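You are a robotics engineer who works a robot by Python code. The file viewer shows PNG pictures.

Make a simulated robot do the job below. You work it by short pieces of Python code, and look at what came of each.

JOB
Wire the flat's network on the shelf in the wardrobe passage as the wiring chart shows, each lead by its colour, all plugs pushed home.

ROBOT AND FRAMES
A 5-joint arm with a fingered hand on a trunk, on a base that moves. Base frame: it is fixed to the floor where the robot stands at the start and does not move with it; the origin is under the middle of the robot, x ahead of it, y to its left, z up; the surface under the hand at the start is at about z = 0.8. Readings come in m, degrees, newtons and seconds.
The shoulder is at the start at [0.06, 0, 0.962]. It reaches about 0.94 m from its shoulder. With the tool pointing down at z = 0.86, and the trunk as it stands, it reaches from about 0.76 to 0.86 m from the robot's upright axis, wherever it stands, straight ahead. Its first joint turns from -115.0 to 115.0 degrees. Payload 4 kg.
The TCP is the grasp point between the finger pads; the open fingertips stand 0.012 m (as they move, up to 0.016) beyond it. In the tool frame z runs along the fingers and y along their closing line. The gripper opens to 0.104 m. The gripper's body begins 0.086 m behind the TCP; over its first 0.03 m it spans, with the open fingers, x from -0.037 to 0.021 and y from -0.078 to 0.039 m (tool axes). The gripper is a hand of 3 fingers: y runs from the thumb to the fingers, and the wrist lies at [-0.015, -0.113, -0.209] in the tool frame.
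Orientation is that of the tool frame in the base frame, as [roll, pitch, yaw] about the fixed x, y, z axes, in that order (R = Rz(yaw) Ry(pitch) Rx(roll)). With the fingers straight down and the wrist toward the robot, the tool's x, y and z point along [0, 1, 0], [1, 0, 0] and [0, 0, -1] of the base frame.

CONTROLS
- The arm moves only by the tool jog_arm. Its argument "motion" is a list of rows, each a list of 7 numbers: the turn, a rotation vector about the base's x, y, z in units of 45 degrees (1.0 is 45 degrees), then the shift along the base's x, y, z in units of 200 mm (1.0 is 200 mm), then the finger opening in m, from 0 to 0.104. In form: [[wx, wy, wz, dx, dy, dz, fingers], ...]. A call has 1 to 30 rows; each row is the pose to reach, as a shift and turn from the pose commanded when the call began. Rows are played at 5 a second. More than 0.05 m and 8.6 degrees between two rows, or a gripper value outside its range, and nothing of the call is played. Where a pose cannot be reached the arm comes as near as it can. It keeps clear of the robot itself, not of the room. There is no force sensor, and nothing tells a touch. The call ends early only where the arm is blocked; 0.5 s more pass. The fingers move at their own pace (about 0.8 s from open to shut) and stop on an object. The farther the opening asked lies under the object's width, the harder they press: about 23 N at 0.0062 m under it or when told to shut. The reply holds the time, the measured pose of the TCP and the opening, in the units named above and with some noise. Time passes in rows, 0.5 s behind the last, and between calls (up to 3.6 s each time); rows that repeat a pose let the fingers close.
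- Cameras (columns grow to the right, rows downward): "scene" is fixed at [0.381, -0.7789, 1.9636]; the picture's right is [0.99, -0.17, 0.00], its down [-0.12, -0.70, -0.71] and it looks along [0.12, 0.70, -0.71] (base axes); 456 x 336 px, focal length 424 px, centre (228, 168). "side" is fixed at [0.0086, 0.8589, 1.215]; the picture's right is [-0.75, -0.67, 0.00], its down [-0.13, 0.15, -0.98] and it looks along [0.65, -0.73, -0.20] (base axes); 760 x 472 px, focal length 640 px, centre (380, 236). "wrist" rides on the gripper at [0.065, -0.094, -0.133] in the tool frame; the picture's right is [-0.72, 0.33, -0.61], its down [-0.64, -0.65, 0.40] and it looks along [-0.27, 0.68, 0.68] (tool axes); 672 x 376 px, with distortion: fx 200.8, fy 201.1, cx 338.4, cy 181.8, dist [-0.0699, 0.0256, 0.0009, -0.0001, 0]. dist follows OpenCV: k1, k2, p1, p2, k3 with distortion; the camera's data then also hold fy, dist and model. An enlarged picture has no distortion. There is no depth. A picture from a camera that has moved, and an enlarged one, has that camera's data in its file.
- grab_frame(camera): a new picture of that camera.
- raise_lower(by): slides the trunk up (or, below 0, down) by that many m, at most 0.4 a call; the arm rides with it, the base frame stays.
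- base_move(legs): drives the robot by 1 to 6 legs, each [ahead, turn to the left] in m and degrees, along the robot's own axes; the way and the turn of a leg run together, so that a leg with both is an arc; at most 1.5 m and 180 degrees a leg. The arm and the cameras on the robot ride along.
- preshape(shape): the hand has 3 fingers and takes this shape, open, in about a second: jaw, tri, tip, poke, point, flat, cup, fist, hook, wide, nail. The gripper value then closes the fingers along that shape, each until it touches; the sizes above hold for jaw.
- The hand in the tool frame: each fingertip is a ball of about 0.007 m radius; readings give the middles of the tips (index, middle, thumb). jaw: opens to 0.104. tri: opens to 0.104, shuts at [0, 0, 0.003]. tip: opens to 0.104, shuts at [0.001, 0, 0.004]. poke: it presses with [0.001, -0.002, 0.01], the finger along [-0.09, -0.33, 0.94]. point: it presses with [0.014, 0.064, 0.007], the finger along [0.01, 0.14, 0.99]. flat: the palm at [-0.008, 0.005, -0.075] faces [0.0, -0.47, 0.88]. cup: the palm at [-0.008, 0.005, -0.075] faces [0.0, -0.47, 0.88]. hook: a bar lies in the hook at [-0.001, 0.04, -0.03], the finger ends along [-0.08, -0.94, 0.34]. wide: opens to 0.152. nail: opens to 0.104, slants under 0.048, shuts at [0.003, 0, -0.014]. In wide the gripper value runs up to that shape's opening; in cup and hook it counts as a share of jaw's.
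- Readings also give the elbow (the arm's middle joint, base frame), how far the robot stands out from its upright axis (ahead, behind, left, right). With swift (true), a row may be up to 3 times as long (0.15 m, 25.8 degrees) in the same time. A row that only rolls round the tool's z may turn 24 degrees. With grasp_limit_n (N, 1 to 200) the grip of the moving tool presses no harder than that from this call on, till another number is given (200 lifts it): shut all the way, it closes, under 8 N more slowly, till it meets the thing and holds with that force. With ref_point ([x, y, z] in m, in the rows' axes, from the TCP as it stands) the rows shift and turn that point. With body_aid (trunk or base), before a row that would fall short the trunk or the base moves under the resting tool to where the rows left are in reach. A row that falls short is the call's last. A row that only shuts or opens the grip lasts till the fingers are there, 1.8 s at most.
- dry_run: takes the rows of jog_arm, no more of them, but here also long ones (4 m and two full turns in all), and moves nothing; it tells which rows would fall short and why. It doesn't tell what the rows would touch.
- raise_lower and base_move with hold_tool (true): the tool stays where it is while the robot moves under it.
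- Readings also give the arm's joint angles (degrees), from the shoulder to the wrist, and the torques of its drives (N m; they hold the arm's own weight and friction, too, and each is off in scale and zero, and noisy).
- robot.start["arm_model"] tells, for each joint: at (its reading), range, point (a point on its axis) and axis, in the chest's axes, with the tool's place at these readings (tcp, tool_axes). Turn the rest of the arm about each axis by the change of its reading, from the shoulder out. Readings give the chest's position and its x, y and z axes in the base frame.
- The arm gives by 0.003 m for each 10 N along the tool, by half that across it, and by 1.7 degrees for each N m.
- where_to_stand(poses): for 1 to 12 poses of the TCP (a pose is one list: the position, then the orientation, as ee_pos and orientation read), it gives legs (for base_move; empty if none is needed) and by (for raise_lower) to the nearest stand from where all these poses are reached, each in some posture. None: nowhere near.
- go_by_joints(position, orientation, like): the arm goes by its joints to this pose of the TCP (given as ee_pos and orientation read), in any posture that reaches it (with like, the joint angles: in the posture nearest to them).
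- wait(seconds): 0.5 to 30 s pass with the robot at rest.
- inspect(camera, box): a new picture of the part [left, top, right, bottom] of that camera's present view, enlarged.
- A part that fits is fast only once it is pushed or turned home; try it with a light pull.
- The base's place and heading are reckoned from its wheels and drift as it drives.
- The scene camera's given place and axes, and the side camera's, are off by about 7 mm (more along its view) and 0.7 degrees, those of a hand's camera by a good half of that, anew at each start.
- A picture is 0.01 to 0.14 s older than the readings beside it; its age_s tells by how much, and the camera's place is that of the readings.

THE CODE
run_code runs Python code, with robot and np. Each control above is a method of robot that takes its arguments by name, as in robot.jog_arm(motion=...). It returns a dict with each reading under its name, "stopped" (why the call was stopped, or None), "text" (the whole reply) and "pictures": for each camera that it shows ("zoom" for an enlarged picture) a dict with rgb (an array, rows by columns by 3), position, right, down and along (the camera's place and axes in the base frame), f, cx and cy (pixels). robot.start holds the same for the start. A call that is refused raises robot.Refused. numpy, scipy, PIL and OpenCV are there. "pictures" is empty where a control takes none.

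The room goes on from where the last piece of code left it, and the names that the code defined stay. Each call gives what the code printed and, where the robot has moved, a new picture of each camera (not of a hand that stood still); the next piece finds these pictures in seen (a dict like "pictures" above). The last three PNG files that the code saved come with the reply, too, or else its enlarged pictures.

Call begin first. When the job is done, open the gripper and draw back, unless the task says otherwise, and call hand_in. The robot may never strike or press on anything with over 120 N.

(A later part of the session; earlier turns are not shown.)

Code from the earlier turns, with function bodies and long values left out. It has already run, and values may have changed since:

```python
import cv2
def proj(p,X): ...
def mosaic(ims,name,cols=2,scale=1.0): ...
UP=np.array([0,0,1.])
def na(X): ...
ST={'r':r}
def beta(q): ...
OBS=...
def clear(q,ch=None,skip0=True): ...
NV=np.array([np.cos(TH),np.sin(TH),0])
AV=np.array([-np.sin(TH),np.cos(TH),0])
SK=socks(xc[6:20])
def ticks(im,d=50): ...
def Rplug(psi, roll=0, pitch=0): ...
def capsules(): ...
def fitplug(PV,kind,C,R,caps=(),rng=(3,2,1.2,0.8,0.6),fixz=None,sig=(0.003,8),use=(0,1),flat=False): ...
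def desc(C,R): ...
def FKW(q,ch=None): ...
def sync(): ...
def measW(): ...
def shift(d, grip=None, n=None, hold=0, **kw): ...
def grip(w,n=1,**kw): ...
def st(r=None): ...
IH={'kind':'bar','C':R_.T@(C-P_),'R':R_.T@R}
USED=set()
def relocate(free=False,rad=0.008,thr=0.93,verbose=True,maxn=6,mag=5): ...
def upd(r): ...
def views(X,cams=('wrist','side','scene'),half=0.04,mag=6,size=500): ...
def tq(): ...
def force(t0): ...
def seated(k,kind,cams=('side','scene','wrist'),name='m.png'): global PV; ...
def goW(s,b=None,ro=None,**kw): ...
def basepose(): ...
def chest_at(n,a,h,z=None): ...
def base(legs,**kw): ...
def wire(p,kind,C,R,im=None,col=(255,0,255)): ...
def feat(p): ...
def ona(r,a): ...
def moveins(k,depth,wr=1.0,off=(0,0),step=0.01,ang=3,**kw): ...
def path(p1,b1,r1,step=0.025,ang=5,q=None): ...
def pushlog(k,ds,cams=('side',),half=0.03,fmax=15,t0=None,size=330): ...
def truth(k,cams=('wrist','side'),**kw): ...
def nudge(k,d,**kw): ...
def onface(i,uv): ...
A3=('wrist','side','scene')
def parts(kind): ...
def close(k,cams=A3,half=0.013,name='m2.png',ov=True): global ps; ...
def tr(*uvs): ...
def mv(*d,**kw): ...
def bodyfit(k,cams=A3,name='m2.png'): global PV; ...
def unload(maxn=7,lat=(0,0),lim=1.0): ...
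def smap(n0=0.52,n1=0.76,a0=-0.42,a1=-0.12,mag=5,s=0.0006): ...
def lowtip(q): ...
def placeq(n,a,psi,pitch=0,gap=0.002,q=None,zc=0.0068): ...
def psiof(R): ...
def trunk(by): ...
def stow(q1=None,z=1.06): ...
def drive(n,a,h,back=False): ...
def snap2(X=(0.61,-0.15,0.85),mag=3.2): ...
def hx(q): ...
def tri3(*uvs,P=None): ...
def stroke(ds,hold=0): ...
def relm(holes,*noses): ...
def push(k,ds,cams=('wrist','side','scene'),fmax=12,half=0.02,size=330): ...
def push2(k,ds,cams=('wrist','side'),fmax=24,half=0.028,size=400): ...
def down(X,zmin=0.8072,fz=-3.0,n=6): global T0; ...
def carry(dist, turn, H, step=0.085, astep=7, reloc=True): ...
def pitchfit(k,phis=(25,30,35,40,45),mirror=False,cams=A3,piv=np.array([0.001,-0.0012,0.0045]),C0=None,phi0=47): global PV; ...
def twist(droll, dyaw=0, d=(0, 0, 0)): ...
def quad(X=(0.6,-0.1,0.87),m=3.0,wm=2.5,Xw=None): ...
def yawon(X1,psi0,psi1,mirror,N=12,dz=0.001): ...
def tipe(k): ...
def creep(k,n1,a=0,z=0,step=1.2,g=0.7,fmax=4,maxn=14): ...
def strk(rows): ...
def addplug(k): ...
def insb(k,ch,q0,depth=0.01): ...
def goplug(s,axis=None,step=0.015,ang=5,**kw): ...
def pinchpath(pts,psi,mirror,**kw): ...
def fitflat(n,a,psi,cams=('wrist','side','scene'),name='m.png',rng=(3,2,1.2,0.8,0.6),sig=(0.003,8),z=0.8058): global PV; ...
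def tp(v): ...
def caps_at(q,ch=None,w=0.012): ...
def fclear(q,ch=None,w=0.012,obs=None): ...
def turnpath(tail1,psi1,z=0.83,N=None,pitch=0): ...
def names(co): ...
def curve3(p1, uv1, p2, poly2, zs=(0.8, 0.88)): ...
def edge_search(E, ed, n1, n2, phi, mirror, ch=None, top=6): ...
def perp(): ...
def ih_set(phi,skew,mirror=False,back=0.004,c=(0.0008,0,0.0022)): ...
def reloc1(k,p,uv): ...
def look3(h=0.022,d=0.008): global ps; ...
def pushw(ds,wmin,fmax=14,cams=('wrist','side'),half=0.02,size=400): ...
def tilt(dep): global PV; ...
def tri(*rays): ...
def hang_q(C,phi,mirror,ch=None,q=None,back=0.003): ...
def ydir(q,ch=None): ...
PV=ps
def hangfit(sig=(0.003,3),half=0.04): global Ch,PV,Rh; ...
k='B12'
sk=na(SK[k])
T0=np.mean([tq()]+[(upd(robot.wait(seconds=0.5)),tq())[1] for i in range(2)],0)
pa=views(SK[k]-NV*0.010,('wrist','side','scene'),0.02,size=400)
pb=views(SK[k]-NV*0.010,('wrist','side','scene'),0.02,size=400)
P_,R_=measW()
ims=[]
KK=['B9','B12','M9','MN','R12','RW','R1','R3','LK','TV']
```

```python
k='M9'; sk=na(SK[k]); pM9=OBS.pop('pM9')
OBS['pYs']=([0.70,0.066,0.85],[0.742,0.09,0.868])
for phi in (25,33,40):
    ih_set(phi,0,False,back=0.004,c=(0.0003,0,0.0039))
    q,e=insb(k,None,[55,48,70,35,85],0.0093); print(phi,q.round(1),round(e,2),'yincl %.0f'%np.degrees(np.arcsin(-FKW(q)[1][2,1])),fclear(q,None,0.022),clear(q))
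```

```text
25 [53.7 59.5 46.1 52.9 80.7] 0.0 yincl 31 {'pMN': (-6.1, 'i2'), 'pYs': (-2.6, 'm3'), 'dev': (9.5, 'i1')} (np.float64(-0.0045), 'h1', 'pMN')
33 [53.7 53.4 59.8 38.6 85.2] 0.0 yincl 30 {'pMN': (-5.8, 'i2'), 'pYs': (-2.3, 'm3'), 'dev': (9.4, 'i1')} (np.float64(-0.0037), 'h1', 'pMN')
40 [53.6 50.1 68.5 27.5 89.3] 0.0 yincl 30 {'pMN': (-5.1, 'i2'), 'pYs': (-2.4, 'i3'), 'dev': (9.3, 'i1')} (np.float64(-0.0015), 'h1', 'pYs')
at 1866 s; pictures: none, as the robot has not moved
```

```python
OBS['pKs']=([0.69,0.205,0.85],[0.742,0.229,0.868])
bp=basepose()
for fw in (0,0.15,0.24):
    ch=chest_at(bp[0]+fw*np.cos(np.radians(bp[2])),bp[1]+fw*np.sin(np.radians(bp[2])),bp[2])
    for mir in (False,True):
      for phi in (30,42):
        ih_set(phi,0,mir,back=0.004,c=(0.0003,0,0.0039))
        q,e=insb(k,ch,[55,48,70,35,-100 if mir else 85],0.0093); print(fw,mir,phi,q.round(0),round(e,2),'yincl %.0f'%np.degrees(np.arcsin(-FKW(q,ch)[1][2,1])),fclear(q,ch,0.020),clear(q,ch))
```

```text
0 False 30 [54. 55. 55. 44. 83.] 0.0 yincl 30 {'pMN': (-5.3, 'i2'), 'pYs': (-1.9, 'm3'), 'dev': (9.4, 'i1')} (np.float64(-0.0043), 'h1', 'pMN')
0 False 42 [54. 49. 71. 24. 91.] 0.0 yincl 30 {'pMN': (-4.1, 'i3'), 'pYs': (-2.0, 'i3'), 'dev': (9.3, 'i1')} (np.float64(-0.0016), 'h1', 'pYs')
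0 True 30 [  48.   56.   53.   46. -128.] 0.0 yincl 49 {'pB12': (-0.5, 'm3'), 'pKs': (-3.0, 'i3'), 'dev': (9.8, 't1')} (np.float64(-0.0003), 'h4', 'pKs')
0 True 42 [  48.   50.   70.   27. -140.] 0.0 yincl 57 {'pB12': (4.0, 'm3'), 'pKs': (-15.6, 'palm'), 'dev': (9.8, 't1')} (np.float64(-0.0175), 'h4', 'pKs')
0.15 False 30 [64. 39. 85. 27. 72.] 0.0 yincl 24 {'pMN': (-1.2, 'i2'), 'pYs': (-0.0, 'm3'), 'dev': (9.4, 'i1')} (np.float64(0.0001), 'h1', 'pMN')
0.15 False 42 [64. 36. 97.  8. 77.] 0.0 yincl 20 {'pMN': (0.2, 'i2'), 'pYs': (1.9, 'm3'), 'dev': (9.3, 'i1')} (np.float64(0.0032), 'h1', 'pMN')
0.15 True 30 [  58.   38.   87.   28. -139.] 0.0 yincl 54 {'pB12': (-4.3, 'm3'), 'pKs': (-7.9, 'i3'), 'dev': (9.8, 't1')} (np.float64(-0.0073), 'h4', 'pKs')
0.15 True 42 [  58.   35.   98.    9. -152.] 0.0 yincl 65 {'pB12': (4.3, 'm3'), 'pKs': (-25.7, 'palm'), 'dev': (9.8, 't1')} (np.float64(-0.0273), 'h4', 'pKs')
0.24 False 30 [71. 33. 97. 18. 63.] 0.0 yincl 19 {'pMN': (2.1, 'i2'), 'pYs': (2.4, 'm3'), 'dev': (9.4, 'i1')} (np.float64(0.0042), 'h1', 'pMN')
0.24 False 42 [ 71.  30. 108.  -4.  67.] 0.0 yincl 12 {'pMN': (4.9, 'i2'), 'pYs': (4.2, 'm3'), 'dev': (9.3, 'i1')} (np.float64(0.0082), 'h1', 'pMN')
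0.24 True 30 [  65.   32.  100.   19. -147.] 0.0 yincl 58 {'pB9': (22.9, 'palm'), 'pB12': (-7.4, 'm3'), 'pKs': (-11.6, 'palm'), 'dev': (9.8, 't1')} (np.float64(-0.0135), 'h4', 'pKs')
0.24 True 42 [  65.   30.  110.   -1. -161.] 0.0 yincl 72 {'pB12': (6.9, 'm3'), 'pKs': (-35.0, 'palm'), 'dev': (9.8, 't1')} (np.float64(-0.0299), 'h4', 'pKs')
at 1866 s; pictures: none, as the robot has not moved
```

```python
upd(robot.raise_lower(by=0.10)); sync()
goW((0.39,0.06,1.0),55,20); st()
base([(0.235,0)])
goW((0.62,0.12,0.97),55,30)
print(relocate(free=True,rad=0.02,mag=3.5,thr=0.8)); print(basepose())
```

```text
pinch [0.3925 0.0595 0.9955] w 0.0227 tips [[0.0, 17.8, 3.2], [0.0, -18.9, 3.4]] tq [ 0.24 -8.25 -7.47 -0.75 -0.04] 
base [ 0.198  0.493 30.329] dt 1.8  []
reloc ['R2'] d(n,a,z) mm [-1.9  1.  -0. ] rot [ 0.    0.   -0.06] res mm 0.0
1
[ 0.1973  0.4969 30.273 ]
at 1873 s; pictures: scene, wrist, side, 5461_zoom.png
```

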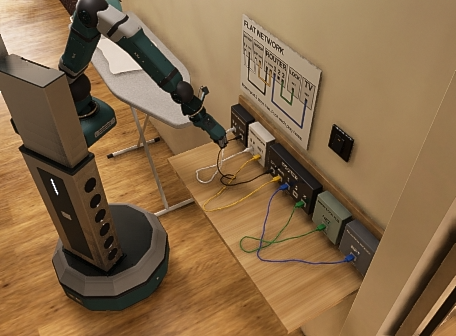

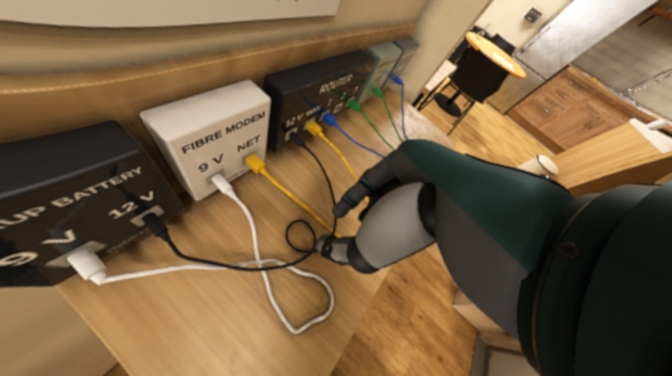

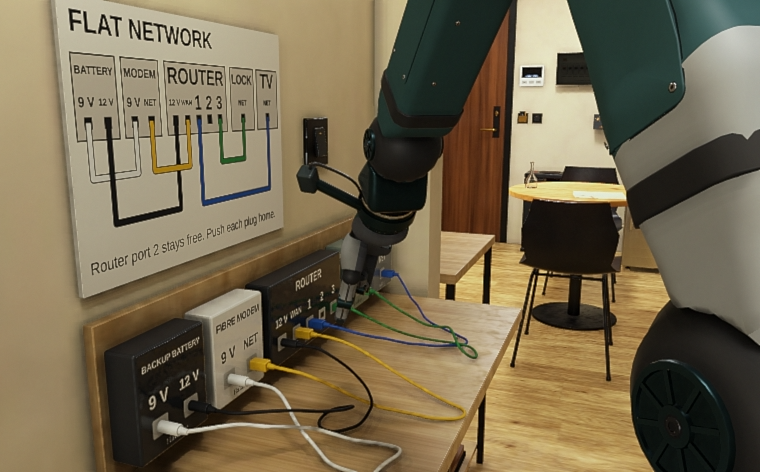

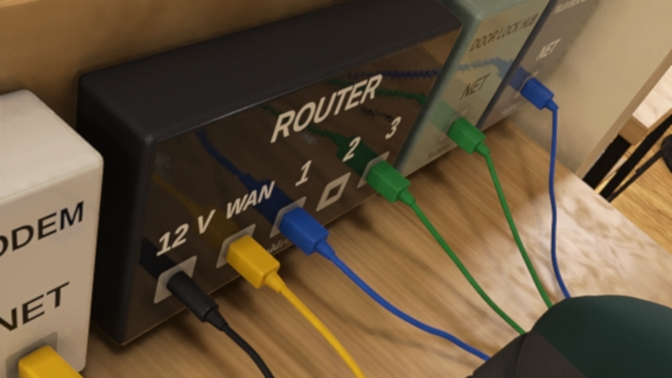

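```python
ih_set(40,0,False,back=0.005,c=(0.0002,0,0.0040))
qg,e=insb(k,None,[71,35,105,0,66],0.0093); print(qg.round(1),e,fclear(qg,None,0.02)); Pg,Rg=FKW(qg)
goW(tuple(na(Pg-Rg[:,2]*0.07+UP*0.01)),beta(qg),qg[4],grip=0.02)
goW(tuple(na(Pg-Rg[:,2]*0.028)),beta(qg),qg[4],step=0.012); st()
Cm=SK[k]-NV*0.0137; Rm=Rplug(0)
def regM():
    global PV
    PV=views(Cm,A3,0.035); ft=np.array(ST['r']['fingertips'])*1000; ims=[]
    C,R,im1=fitplug(PV[:1],'bar',Cm,Rm,capsules(),rng=(3,2,1.2,0.8,0.6),sig=(0.003,0.5),use=(0,2))
    print('wrist fit - known mm',(na(C-Cm)*1000).round(1))
    for p in PV:
        im=wire(p,'bar',Cm,Rm)
        for i in (0,2): cv2.drawMarker(im,tuple(int(v) for v in proj(p,tp(ft[i]))),(255,0,0),cv2.MARKER_CROSS,12,1)
        ims.append(ticks(im))
    mosaic(ims+im1,'m.png',4); return C
Cw=regM()
```

```text
[ 71.2  43.1 105.5 -11.1  67.2] 1.7739258267421628e-13 {'pMN': (4.3, 'i2'), 'pYs': (3.8, 'm3'), 'dev': (10.3, 'i1')}
pinch [0.739  0.1347 0.8836] w 0.0183 tips [[0.3, 16.3, 4.3], [0.1, -18.5, 2.9]] tq [ -0.84 -12.19  -6.85  -0.97   0.04] 
wrist fit - known mm [-0.5  2.2  1.5]
at 1877 s; pictures: scene, wrist, side, m.png
```

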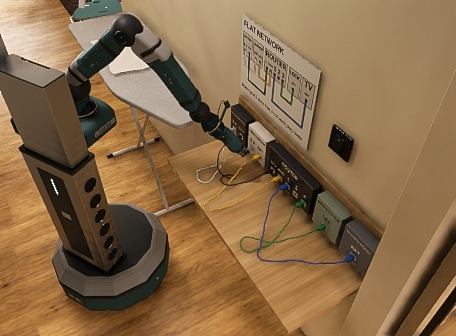

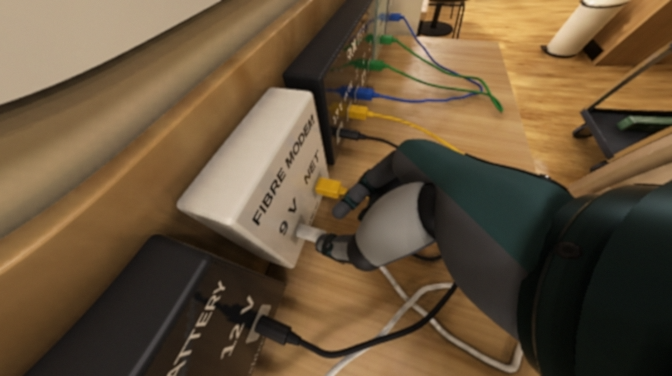

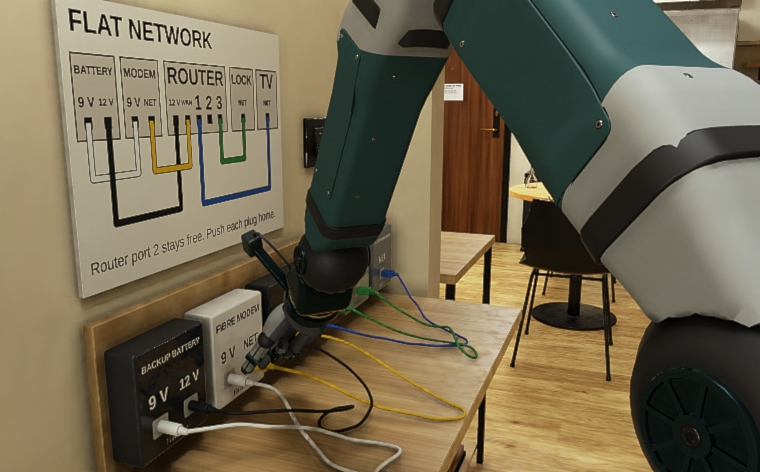

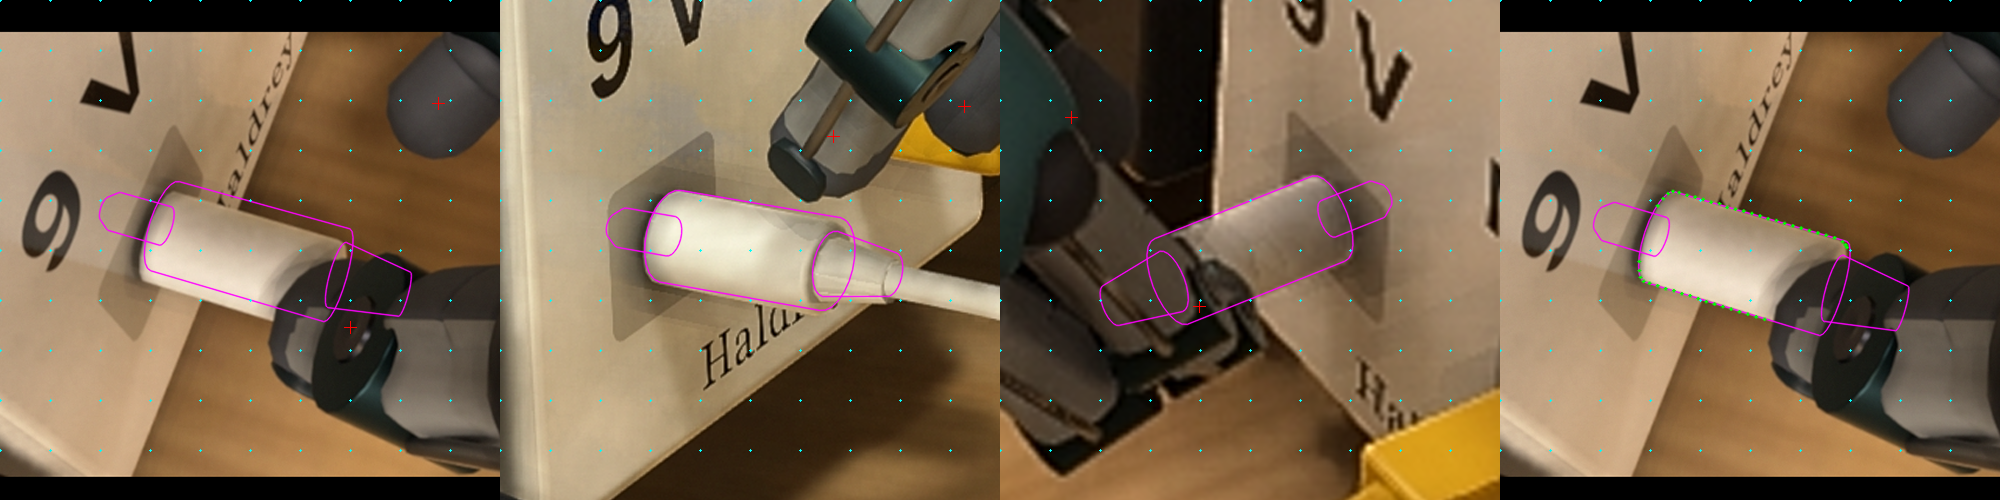

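```python
SK['_m']=Cm; reloc1('_m',PV[0],proj(PV[0],Cw)); del SK['_m']
T0=np.mean([tq()]+[(upd(robot.wait(seconds=0.5)),tq())[1] for i in range(2)],0); sync()
tg=IH['C']*1000
for f_ in (0.4,0.6,1,1):
    e=Cm-tp(tg); shift(e*f_,n=3,mincl=-0.003); print((na(Cm-tp(tg))*1000).round(1),force(T0).round(1))
Cw=regM()
```

```text
shift [-0.  -1.7  0.1]
[ 10.2   5.9 -12.8] [-0.7  0.6  0.6]
[ 6.1  1.5 -4.9] [-0.2  0.1  0.3]
[-1.7  0.5  0.8] [-1.4  0.2  0.5]
[ 0.2 -0.1 -0.2] [-2.3  1.5  2.5]
wrist fit - known mm [-1.2 -0.2  3.2]
at 1882 s; pictures: scene, wrist, side, m.png
```

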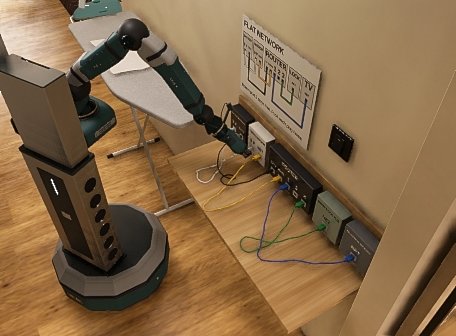

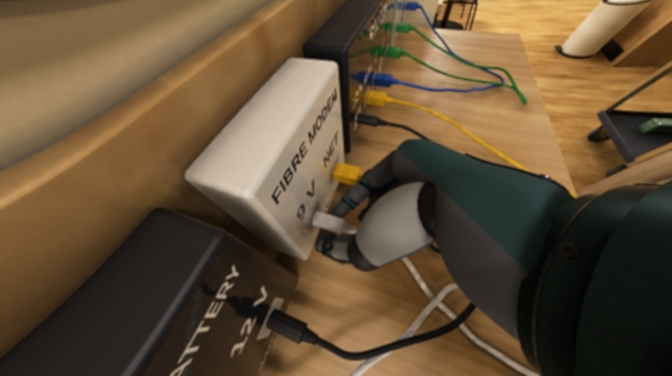

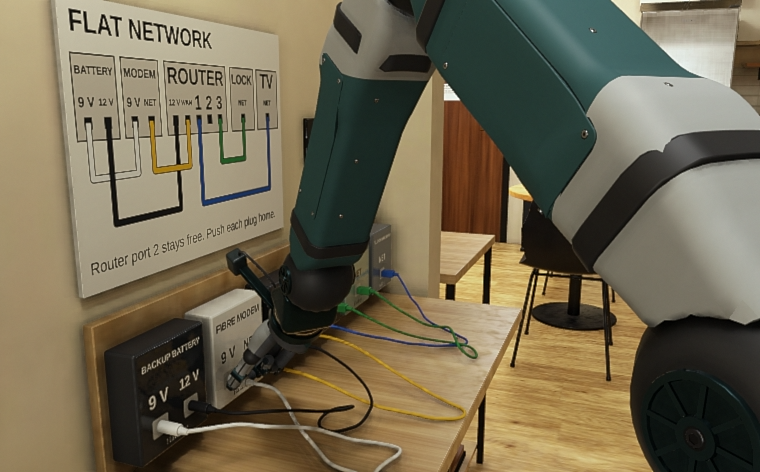

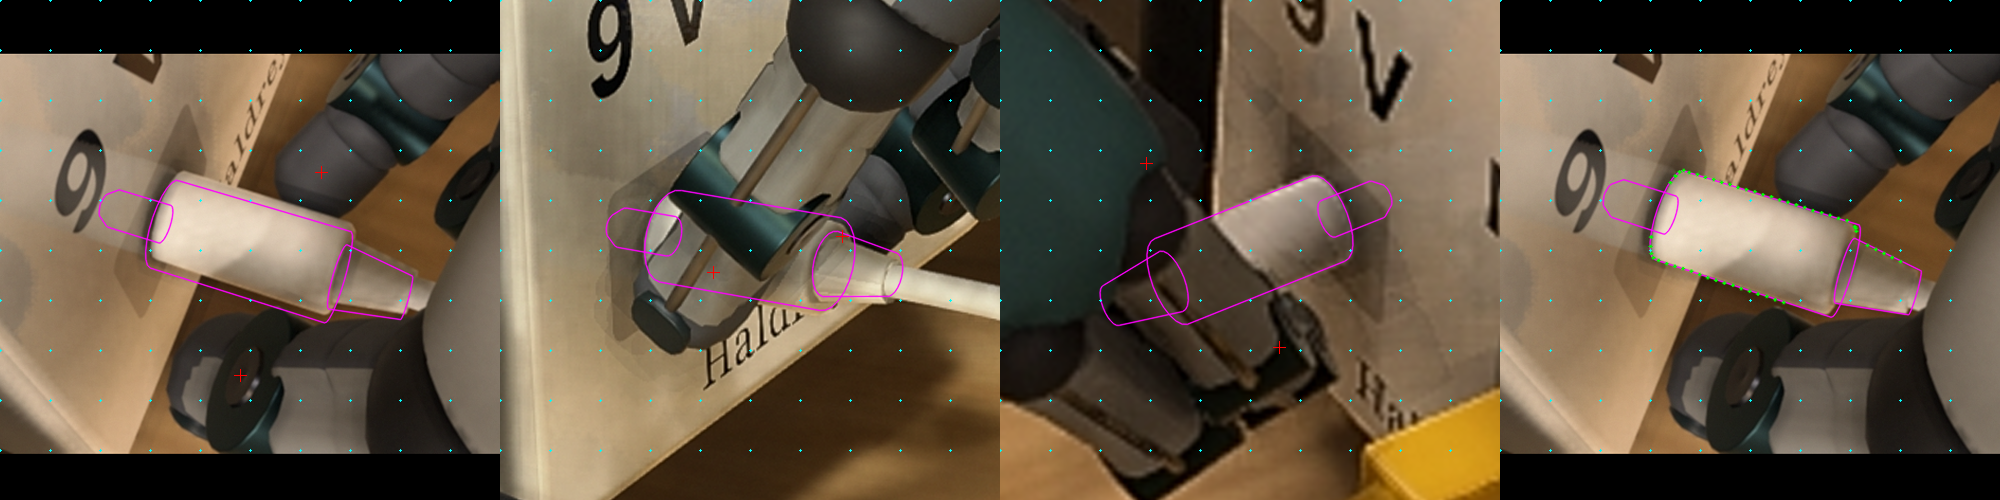

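```python
e=Cw-tp(tg); print(na(e)*1000); shift(e,n=3,mincl=-0.003)
Cw=regM(); P_,R_=measW(); print(((Cw-P_)@R_*1000).round(1),tg.round(1),force(T0).round(1))
```

```text
[-0.9456 -0.3359  2.9916]
wrist fit - known mm [-0.5  0.5  3.6]
[3.  0.6 8.3] [4.  0.  7.2] [-1.8  1.7  1.9]
at 1883 s; pictures: scene, wrist, side, m.png
```

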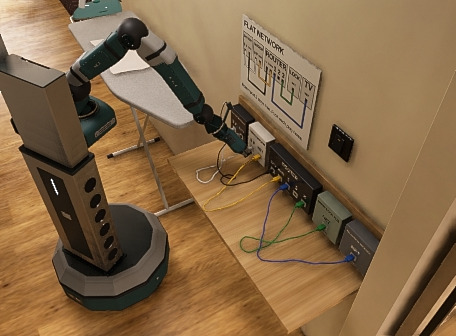

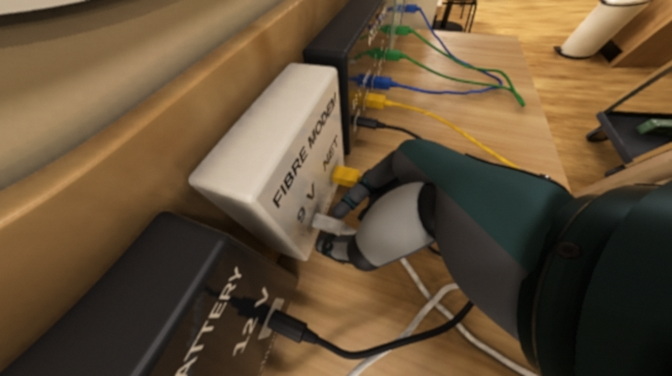

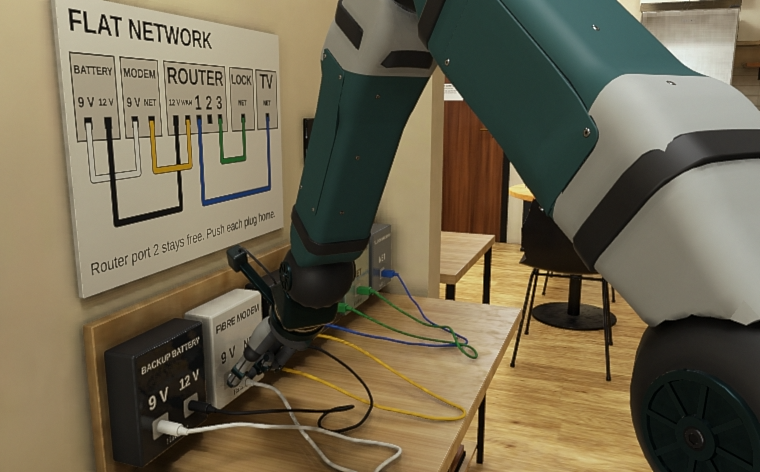

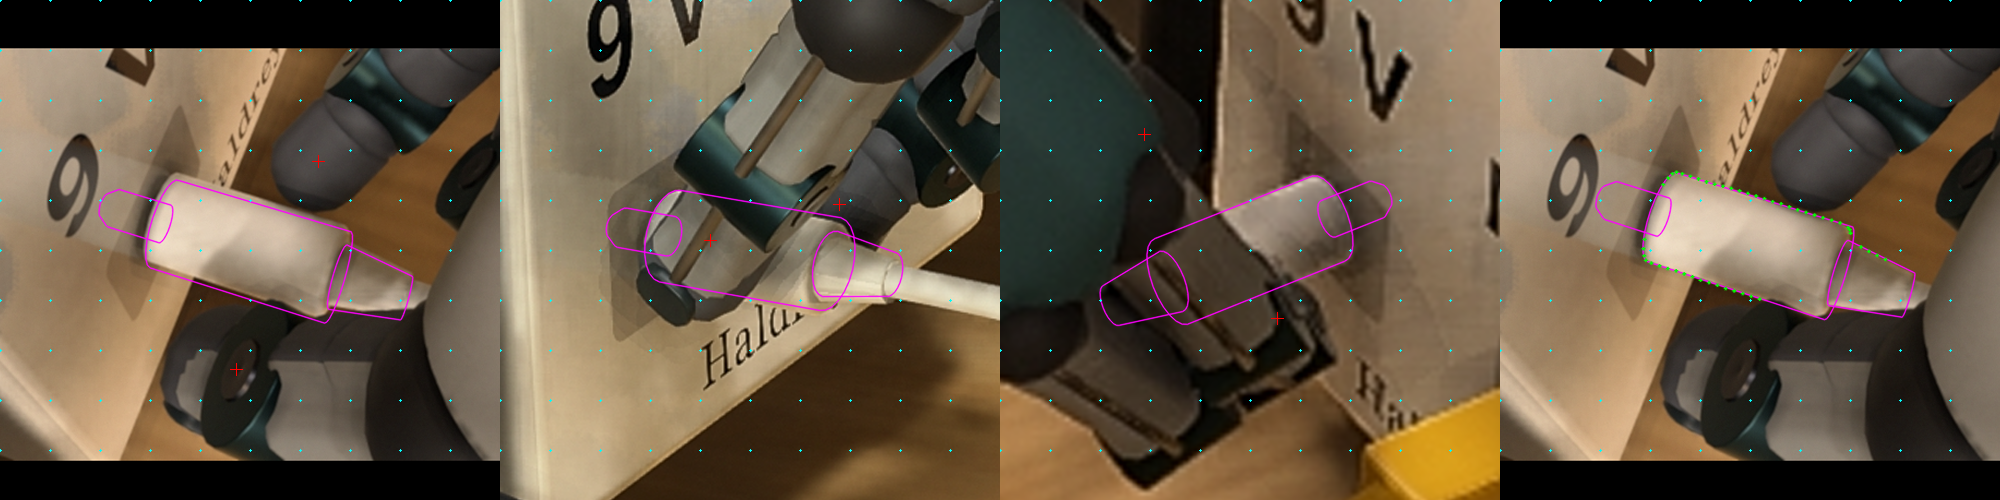

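```python
T0=np.mean([tq()]+[(upd(robot.wait(seconds=0.5)),tq())[1] for i in range(2)],0); sync()
grip(0.015,2); grip(0,grasp_limit_n=6); st(); grip(0,grasp_limit_n=16); st(); print(force(T0).round(1))
grip(0,grasp_limit_n=21); st(); print(force(T0).round(1))
pushw([(1.5,0.3,0),(1.5,0.3,0),(1.5,0.3,0),(1.5,0.3,0)],0.003,fmax=13.0)
```

```text
pinch [0.7553 0.1408 0.8674] w 0.0121 tips [[1.4, 11.5, 3.2], [1.6, -10.0, 2.6]] tq [ -0.83 -12.92  -5.74  -0.76  -0.07] 
pinch [0.7548 0.14   0.8683] w 0.009 tips [[1.9, 6.7, 3.2], [2.0, -4.6, 1.2]] tq [ -1.94 -11.64  -4.34  -0.39  -0.13] 
[-0.4  3.5 -0.8]
pinch [0.7549 0.1399 0.8685] w 0.008 tips [[0.9, 7.1, 3.4], [1.2, -5.5, 0.6]] tq [ -1.95 -11.04  -3.67  -0.14  -0.21] 
[-1.2  4.1 -1.3]
[-19.9  -0.1   4.5] F [ 5.2  3.6 -2.8] w 0.0077 [1.8 6.9 3.2] [ 2.  -5.1  0. ]
[-19.8  -0.2   4.4] F [ 7.   4.5 -2.9] w 0.0078 [1.8 6.9 3.2] [ 2.  -5.1  0. ]
[-18.5  -1.3   4.7] F [10.3  2.7 -3.9] w 0.0078 [1.  6.9 3.6] [ 0.9 -5.2 -0.3]
[-18.3  -1.1   4.7] F [12.1  4.7 -4.5] w 0.0078 [1.  6.9 3.6] [ 0.9 -5.2 -0.3]
at 1889 s; pictures: scene, wrist, side, m.png
```

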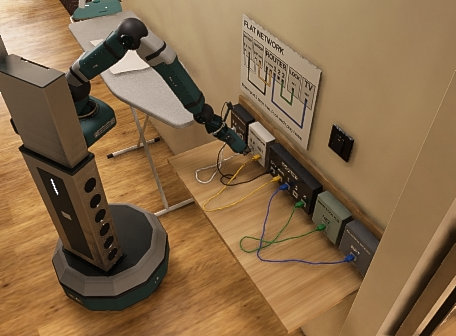

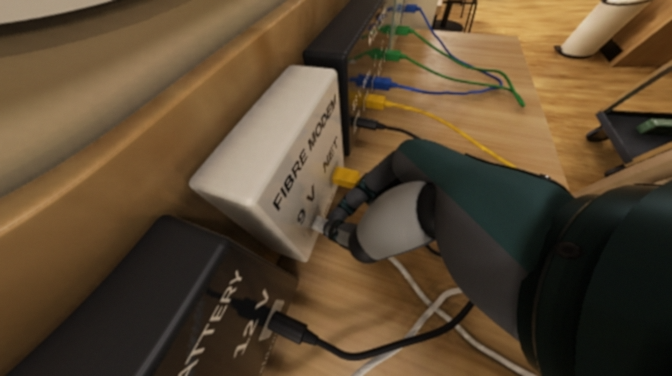

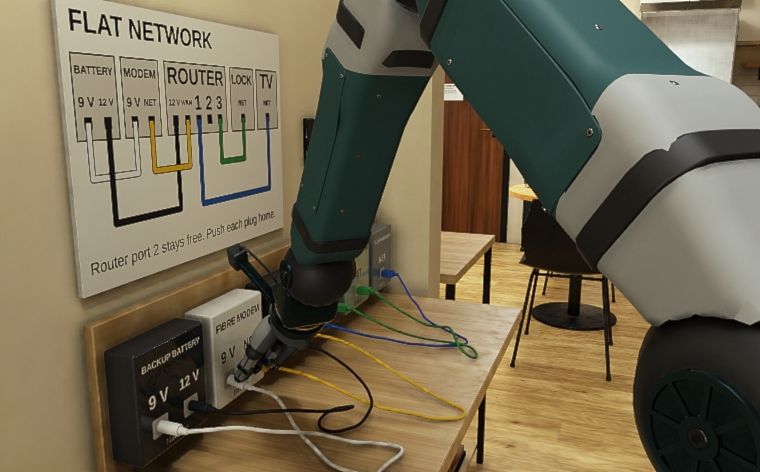

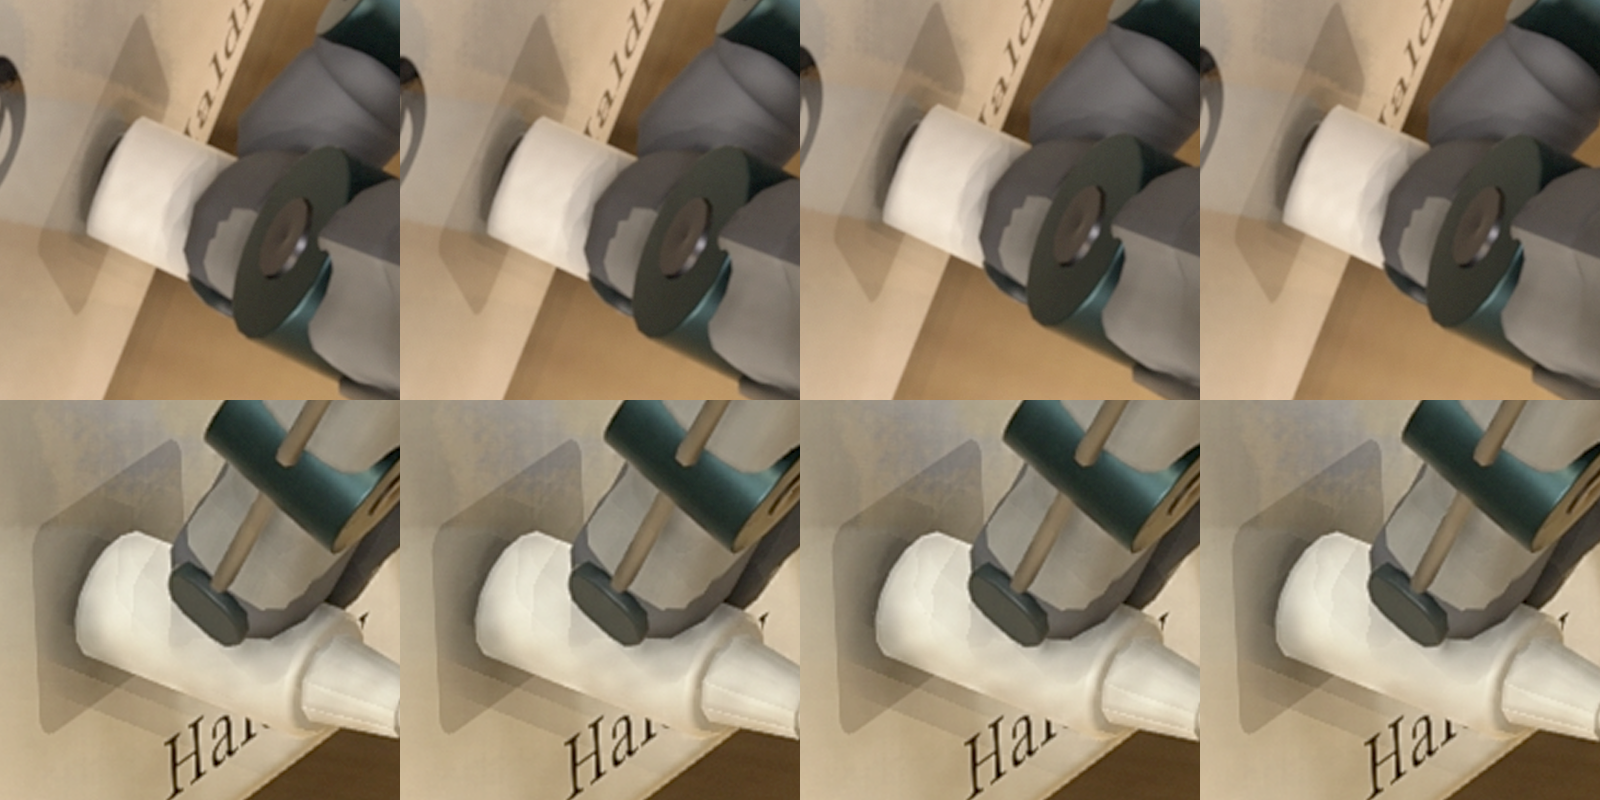

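```python
for i in range(4):
    mv(-1.4,-0.3,0.6); F=force(T0); print(F.round(1))
    if F[0]<1.5: break
grip(0,grasp_limit_n=5); grip(0.014,2); grip(0.020,2); st(); print(force(T0).round(1))
Cw=regM(); P_,R_=measW(); print(((Cw-P_)@R_*1000).round(1),tg.round(1))
```

```text
[ 6.9  4.1 -1.4]
[ 6.1  4.3 -1. ]
[1.  3.3 0.1]
pinch [0.7577 0.1419 0.8684] w 0.0228 tips [[0.2, 18.5, 4.3], [-0.3, -17.8, 1.3]] tq [ -0.23 -12.72  -6.57  -0.92  -0.06] 
[ 0.4 -0.5 -0.5]
wrist fit - known mm [ 1.3  0.2 -2.2]
[-0.4  3.2 12.2] [4.  0.  7.2]
at 1894 s; pictures: scene, wrist, side, m.png
```

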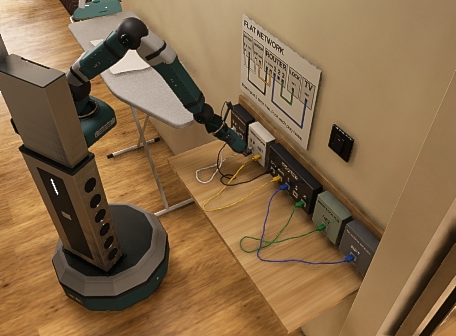

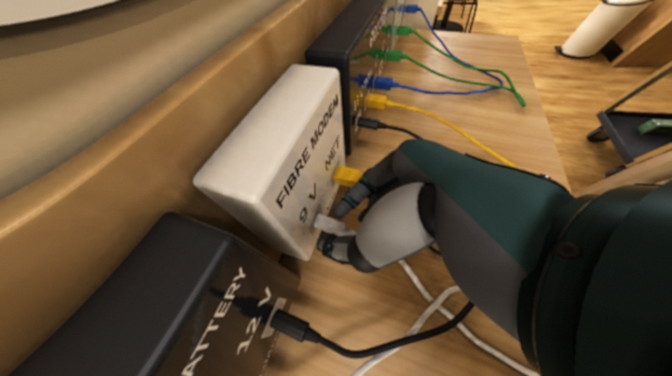

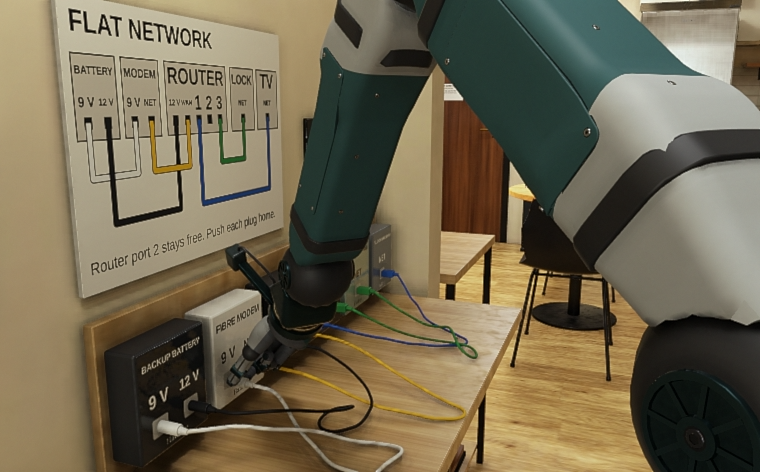

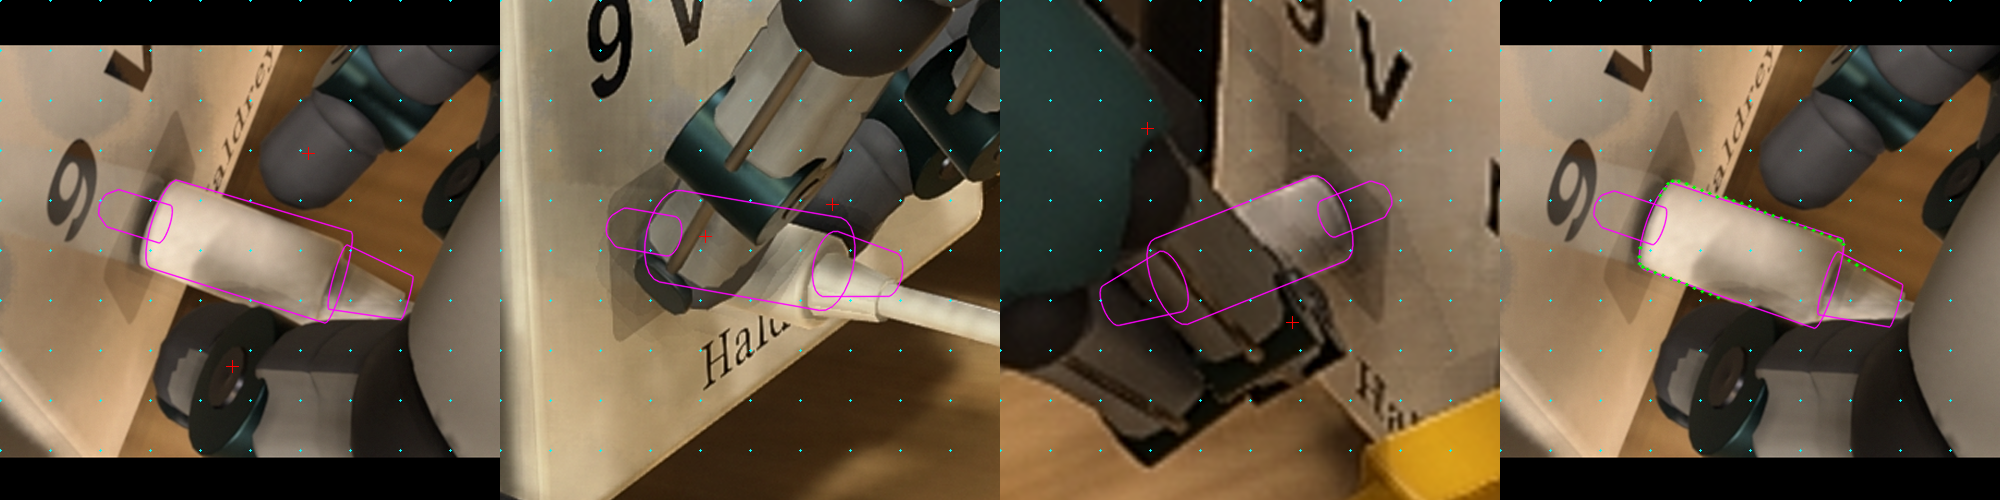

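```python
P_,R_=measW(); shift(-R_[:,2]*0.028,n=5,mincl=-0.004)
C=SK[k]-NV*0.0137-UP*0.001; PV=views(C,('side','scene','wrist'),0.03)
Cm,Rm,ims=fitplug(PV[:2],'bar',C,Rplug(0,0,-4),capsules(),rng=(3,2,1.2,0.8,0.6),sig=(0.002,6),use=(0,2))
print((na(Cm-SK[k])*1000).round(1),desc(Cm,Rm)); mosaic([p['rgb'] for p in PV]+ims,'m.png',3)
```

```text
[-13.4   0.6  -1.4] n,a,z [0.7613 0.1407 0.8624] psi -0.0 pitch -5.8 roll 0.5
at 1896 s; pictures: scene, wrist, side, m.png
```

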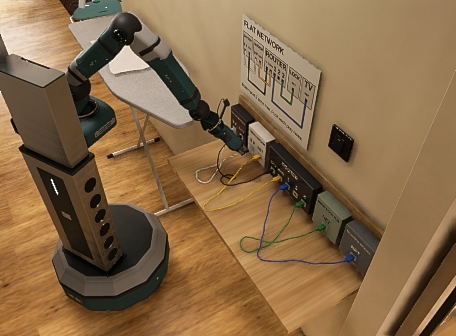

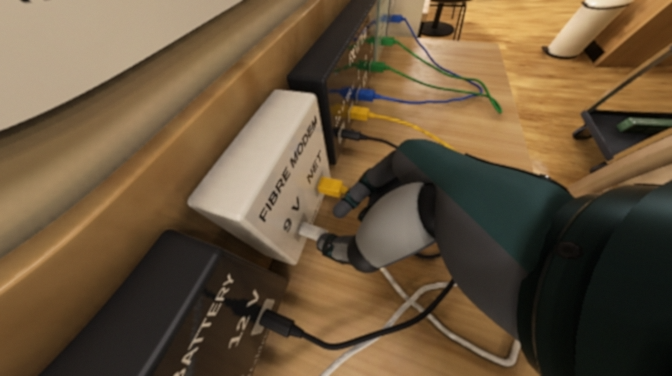

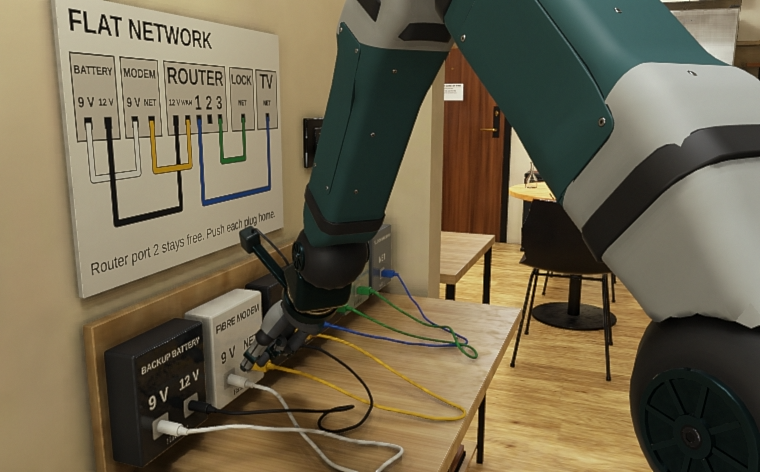

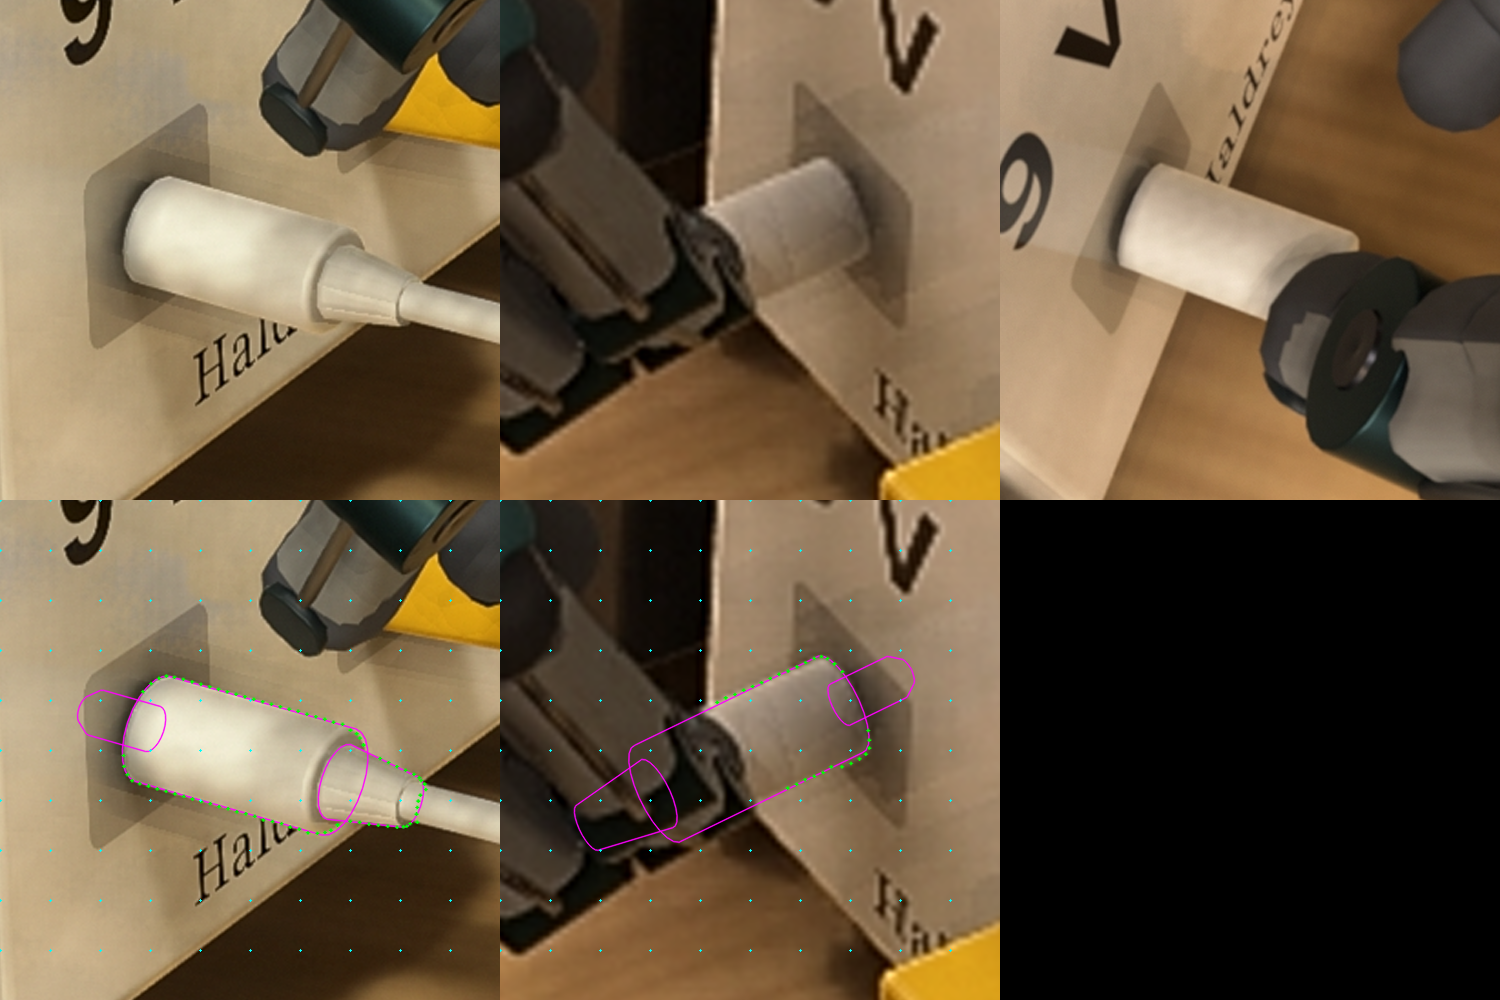

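```python
Xp=Cm-Rm[:,0]*0.0045
for f_ in (0.4,0.6,1,1):
    e=Xp-tp([0.8,0,3.2]); shift(e*f_,n=3,mincl=-0.005); print((na(Xp-tp([0.8,0,3.2]))*1000).round(1),force(T0).round(1))
T0=np.mean([tq()]+[(upd(robot.wait(seconds=0.5)),tq())[1] for i in range(2)],0); sync()
pa=views(Cm,A3,0.025,size=450)
grip(0.015,2); grip(0,grasp_limit_n=6); st(); print(force(T0).round(1))
pb=views(Cm,A3,0.025,size=450)
mosaic([ticks(np.asarray(p['rgb'])) for p in pa+pb],'m.png',3)
```

```text
[ 11.4   1.9 -17.9] [ 1.7 -1.7 -2.4]
[ 4.   2.5 -7.6] [ 1.3 -1.2 -1.3]
[ 1.3 -1.4  1.6] [-0.4  0.7  0.9]
[ 0.2  0.4 -0.3] [-1.3  0.   0.7]
pinch [0.7566 0.1408 0.8609] w 0.0158 tips [[1.1, 12.2, 3.2], [0.5, -12.1, 2.6]] tq [ -0.38 -13.05  -6.2   -1.    -0.02] 
[0.7 0.2 0.3]
at 1904 s; pictures: scene, wrist, side, m.png
```

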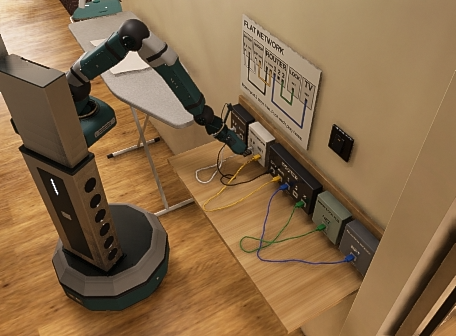

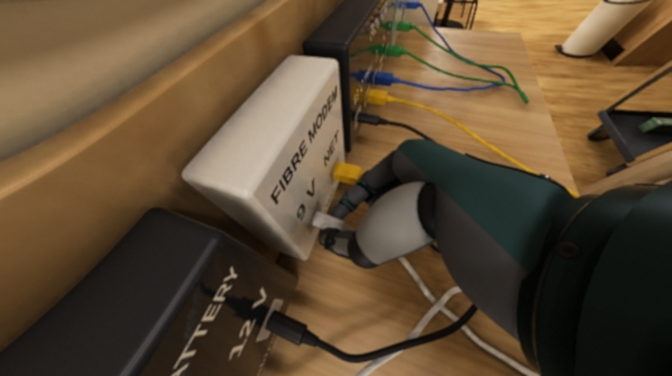

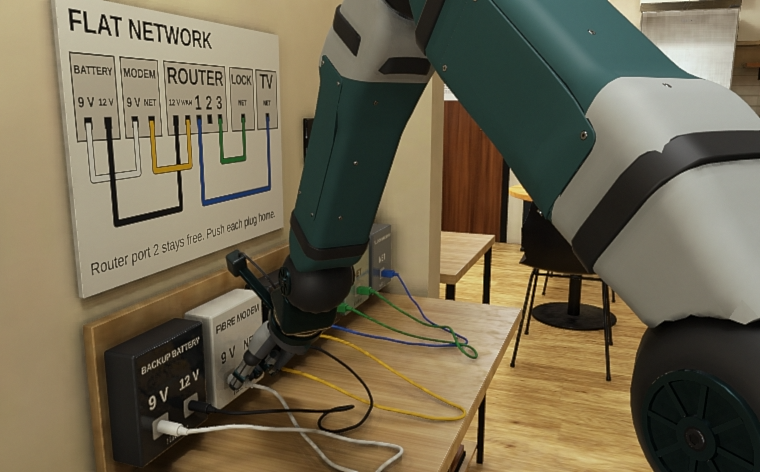

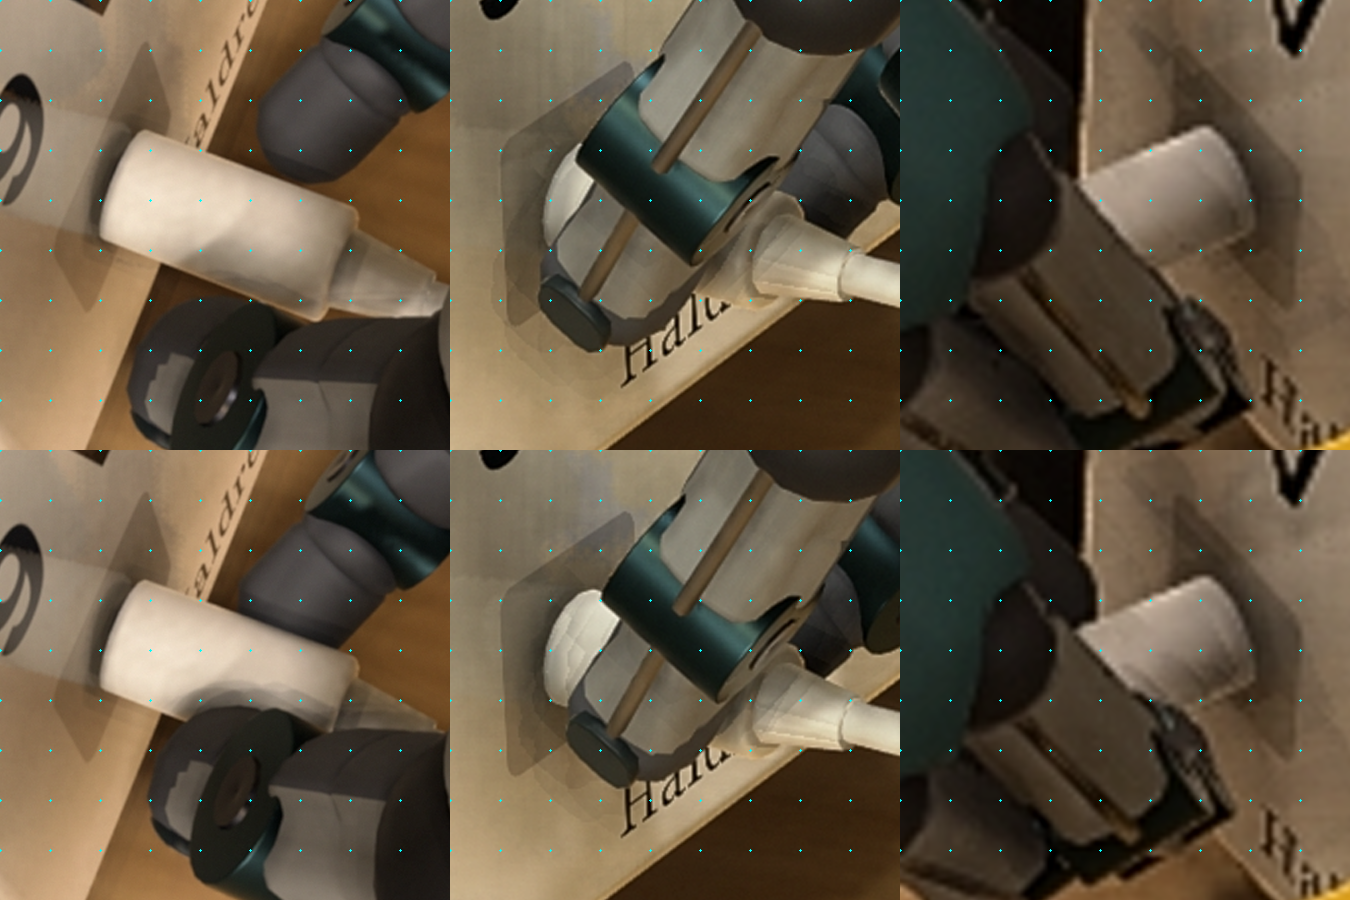

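```python
grip(0,grasp_limit_n=14); st(); print(force(T0).round(1))
strk([(0.3,0,1.0),(0.6,0,2.0)]); st(); print(force(T0).round(1))
def tilt2():
    global PV,Cm,Rm
    PV=views(SK[k]-NV*0.016,('side','scene','wrist'),0.027)
    Cm,Rm,ims=fitplug(PV[:2],'bar',Cm,Rm,capsules(),rng=(2,1.2,0.8,0.6),sig=(0.001,5),use=(0,2))
    print((na(Cm-SK[k])*1000).round(1),desc(Cm,Rm))
    ref=[wire(p,'bar',SK[k]-NV*0.0129+AV*0.0005,Rplug(0)) for p in PV[:2]]
    mosaic([p['rgb'] for p in PV]+ims[:1]+ref,'m.png',3)
tilt2()
```

```text
pinch [0.7564 0.1405 0.861 ] w 0.0131 tips [[1.3, 11.4, 2.4], [0.2, -11.0, 2.0]] tq [ -0.44 -12.82  -6.37  -1.02  -0.04] 
[ 1.3 -0.2 -0.3]
pinch [0.7563 0.1387 0.8638] w 0.0131 tips [[2.9, 10.8, 3.3], [0.2, -11.0, 2.0]] tq [ -2.   -13.71  -8.1   -1.44   0.  ] 
[ 4.8  0.3 -0. ]
[-13.5   0.2  -0.4] n,a,z [0.7613 0.1403 0.8634] psi 1.5 pitch -2.5 roll -0.5
at 1905 s; pictures: scene, wrist, side, m.png
```

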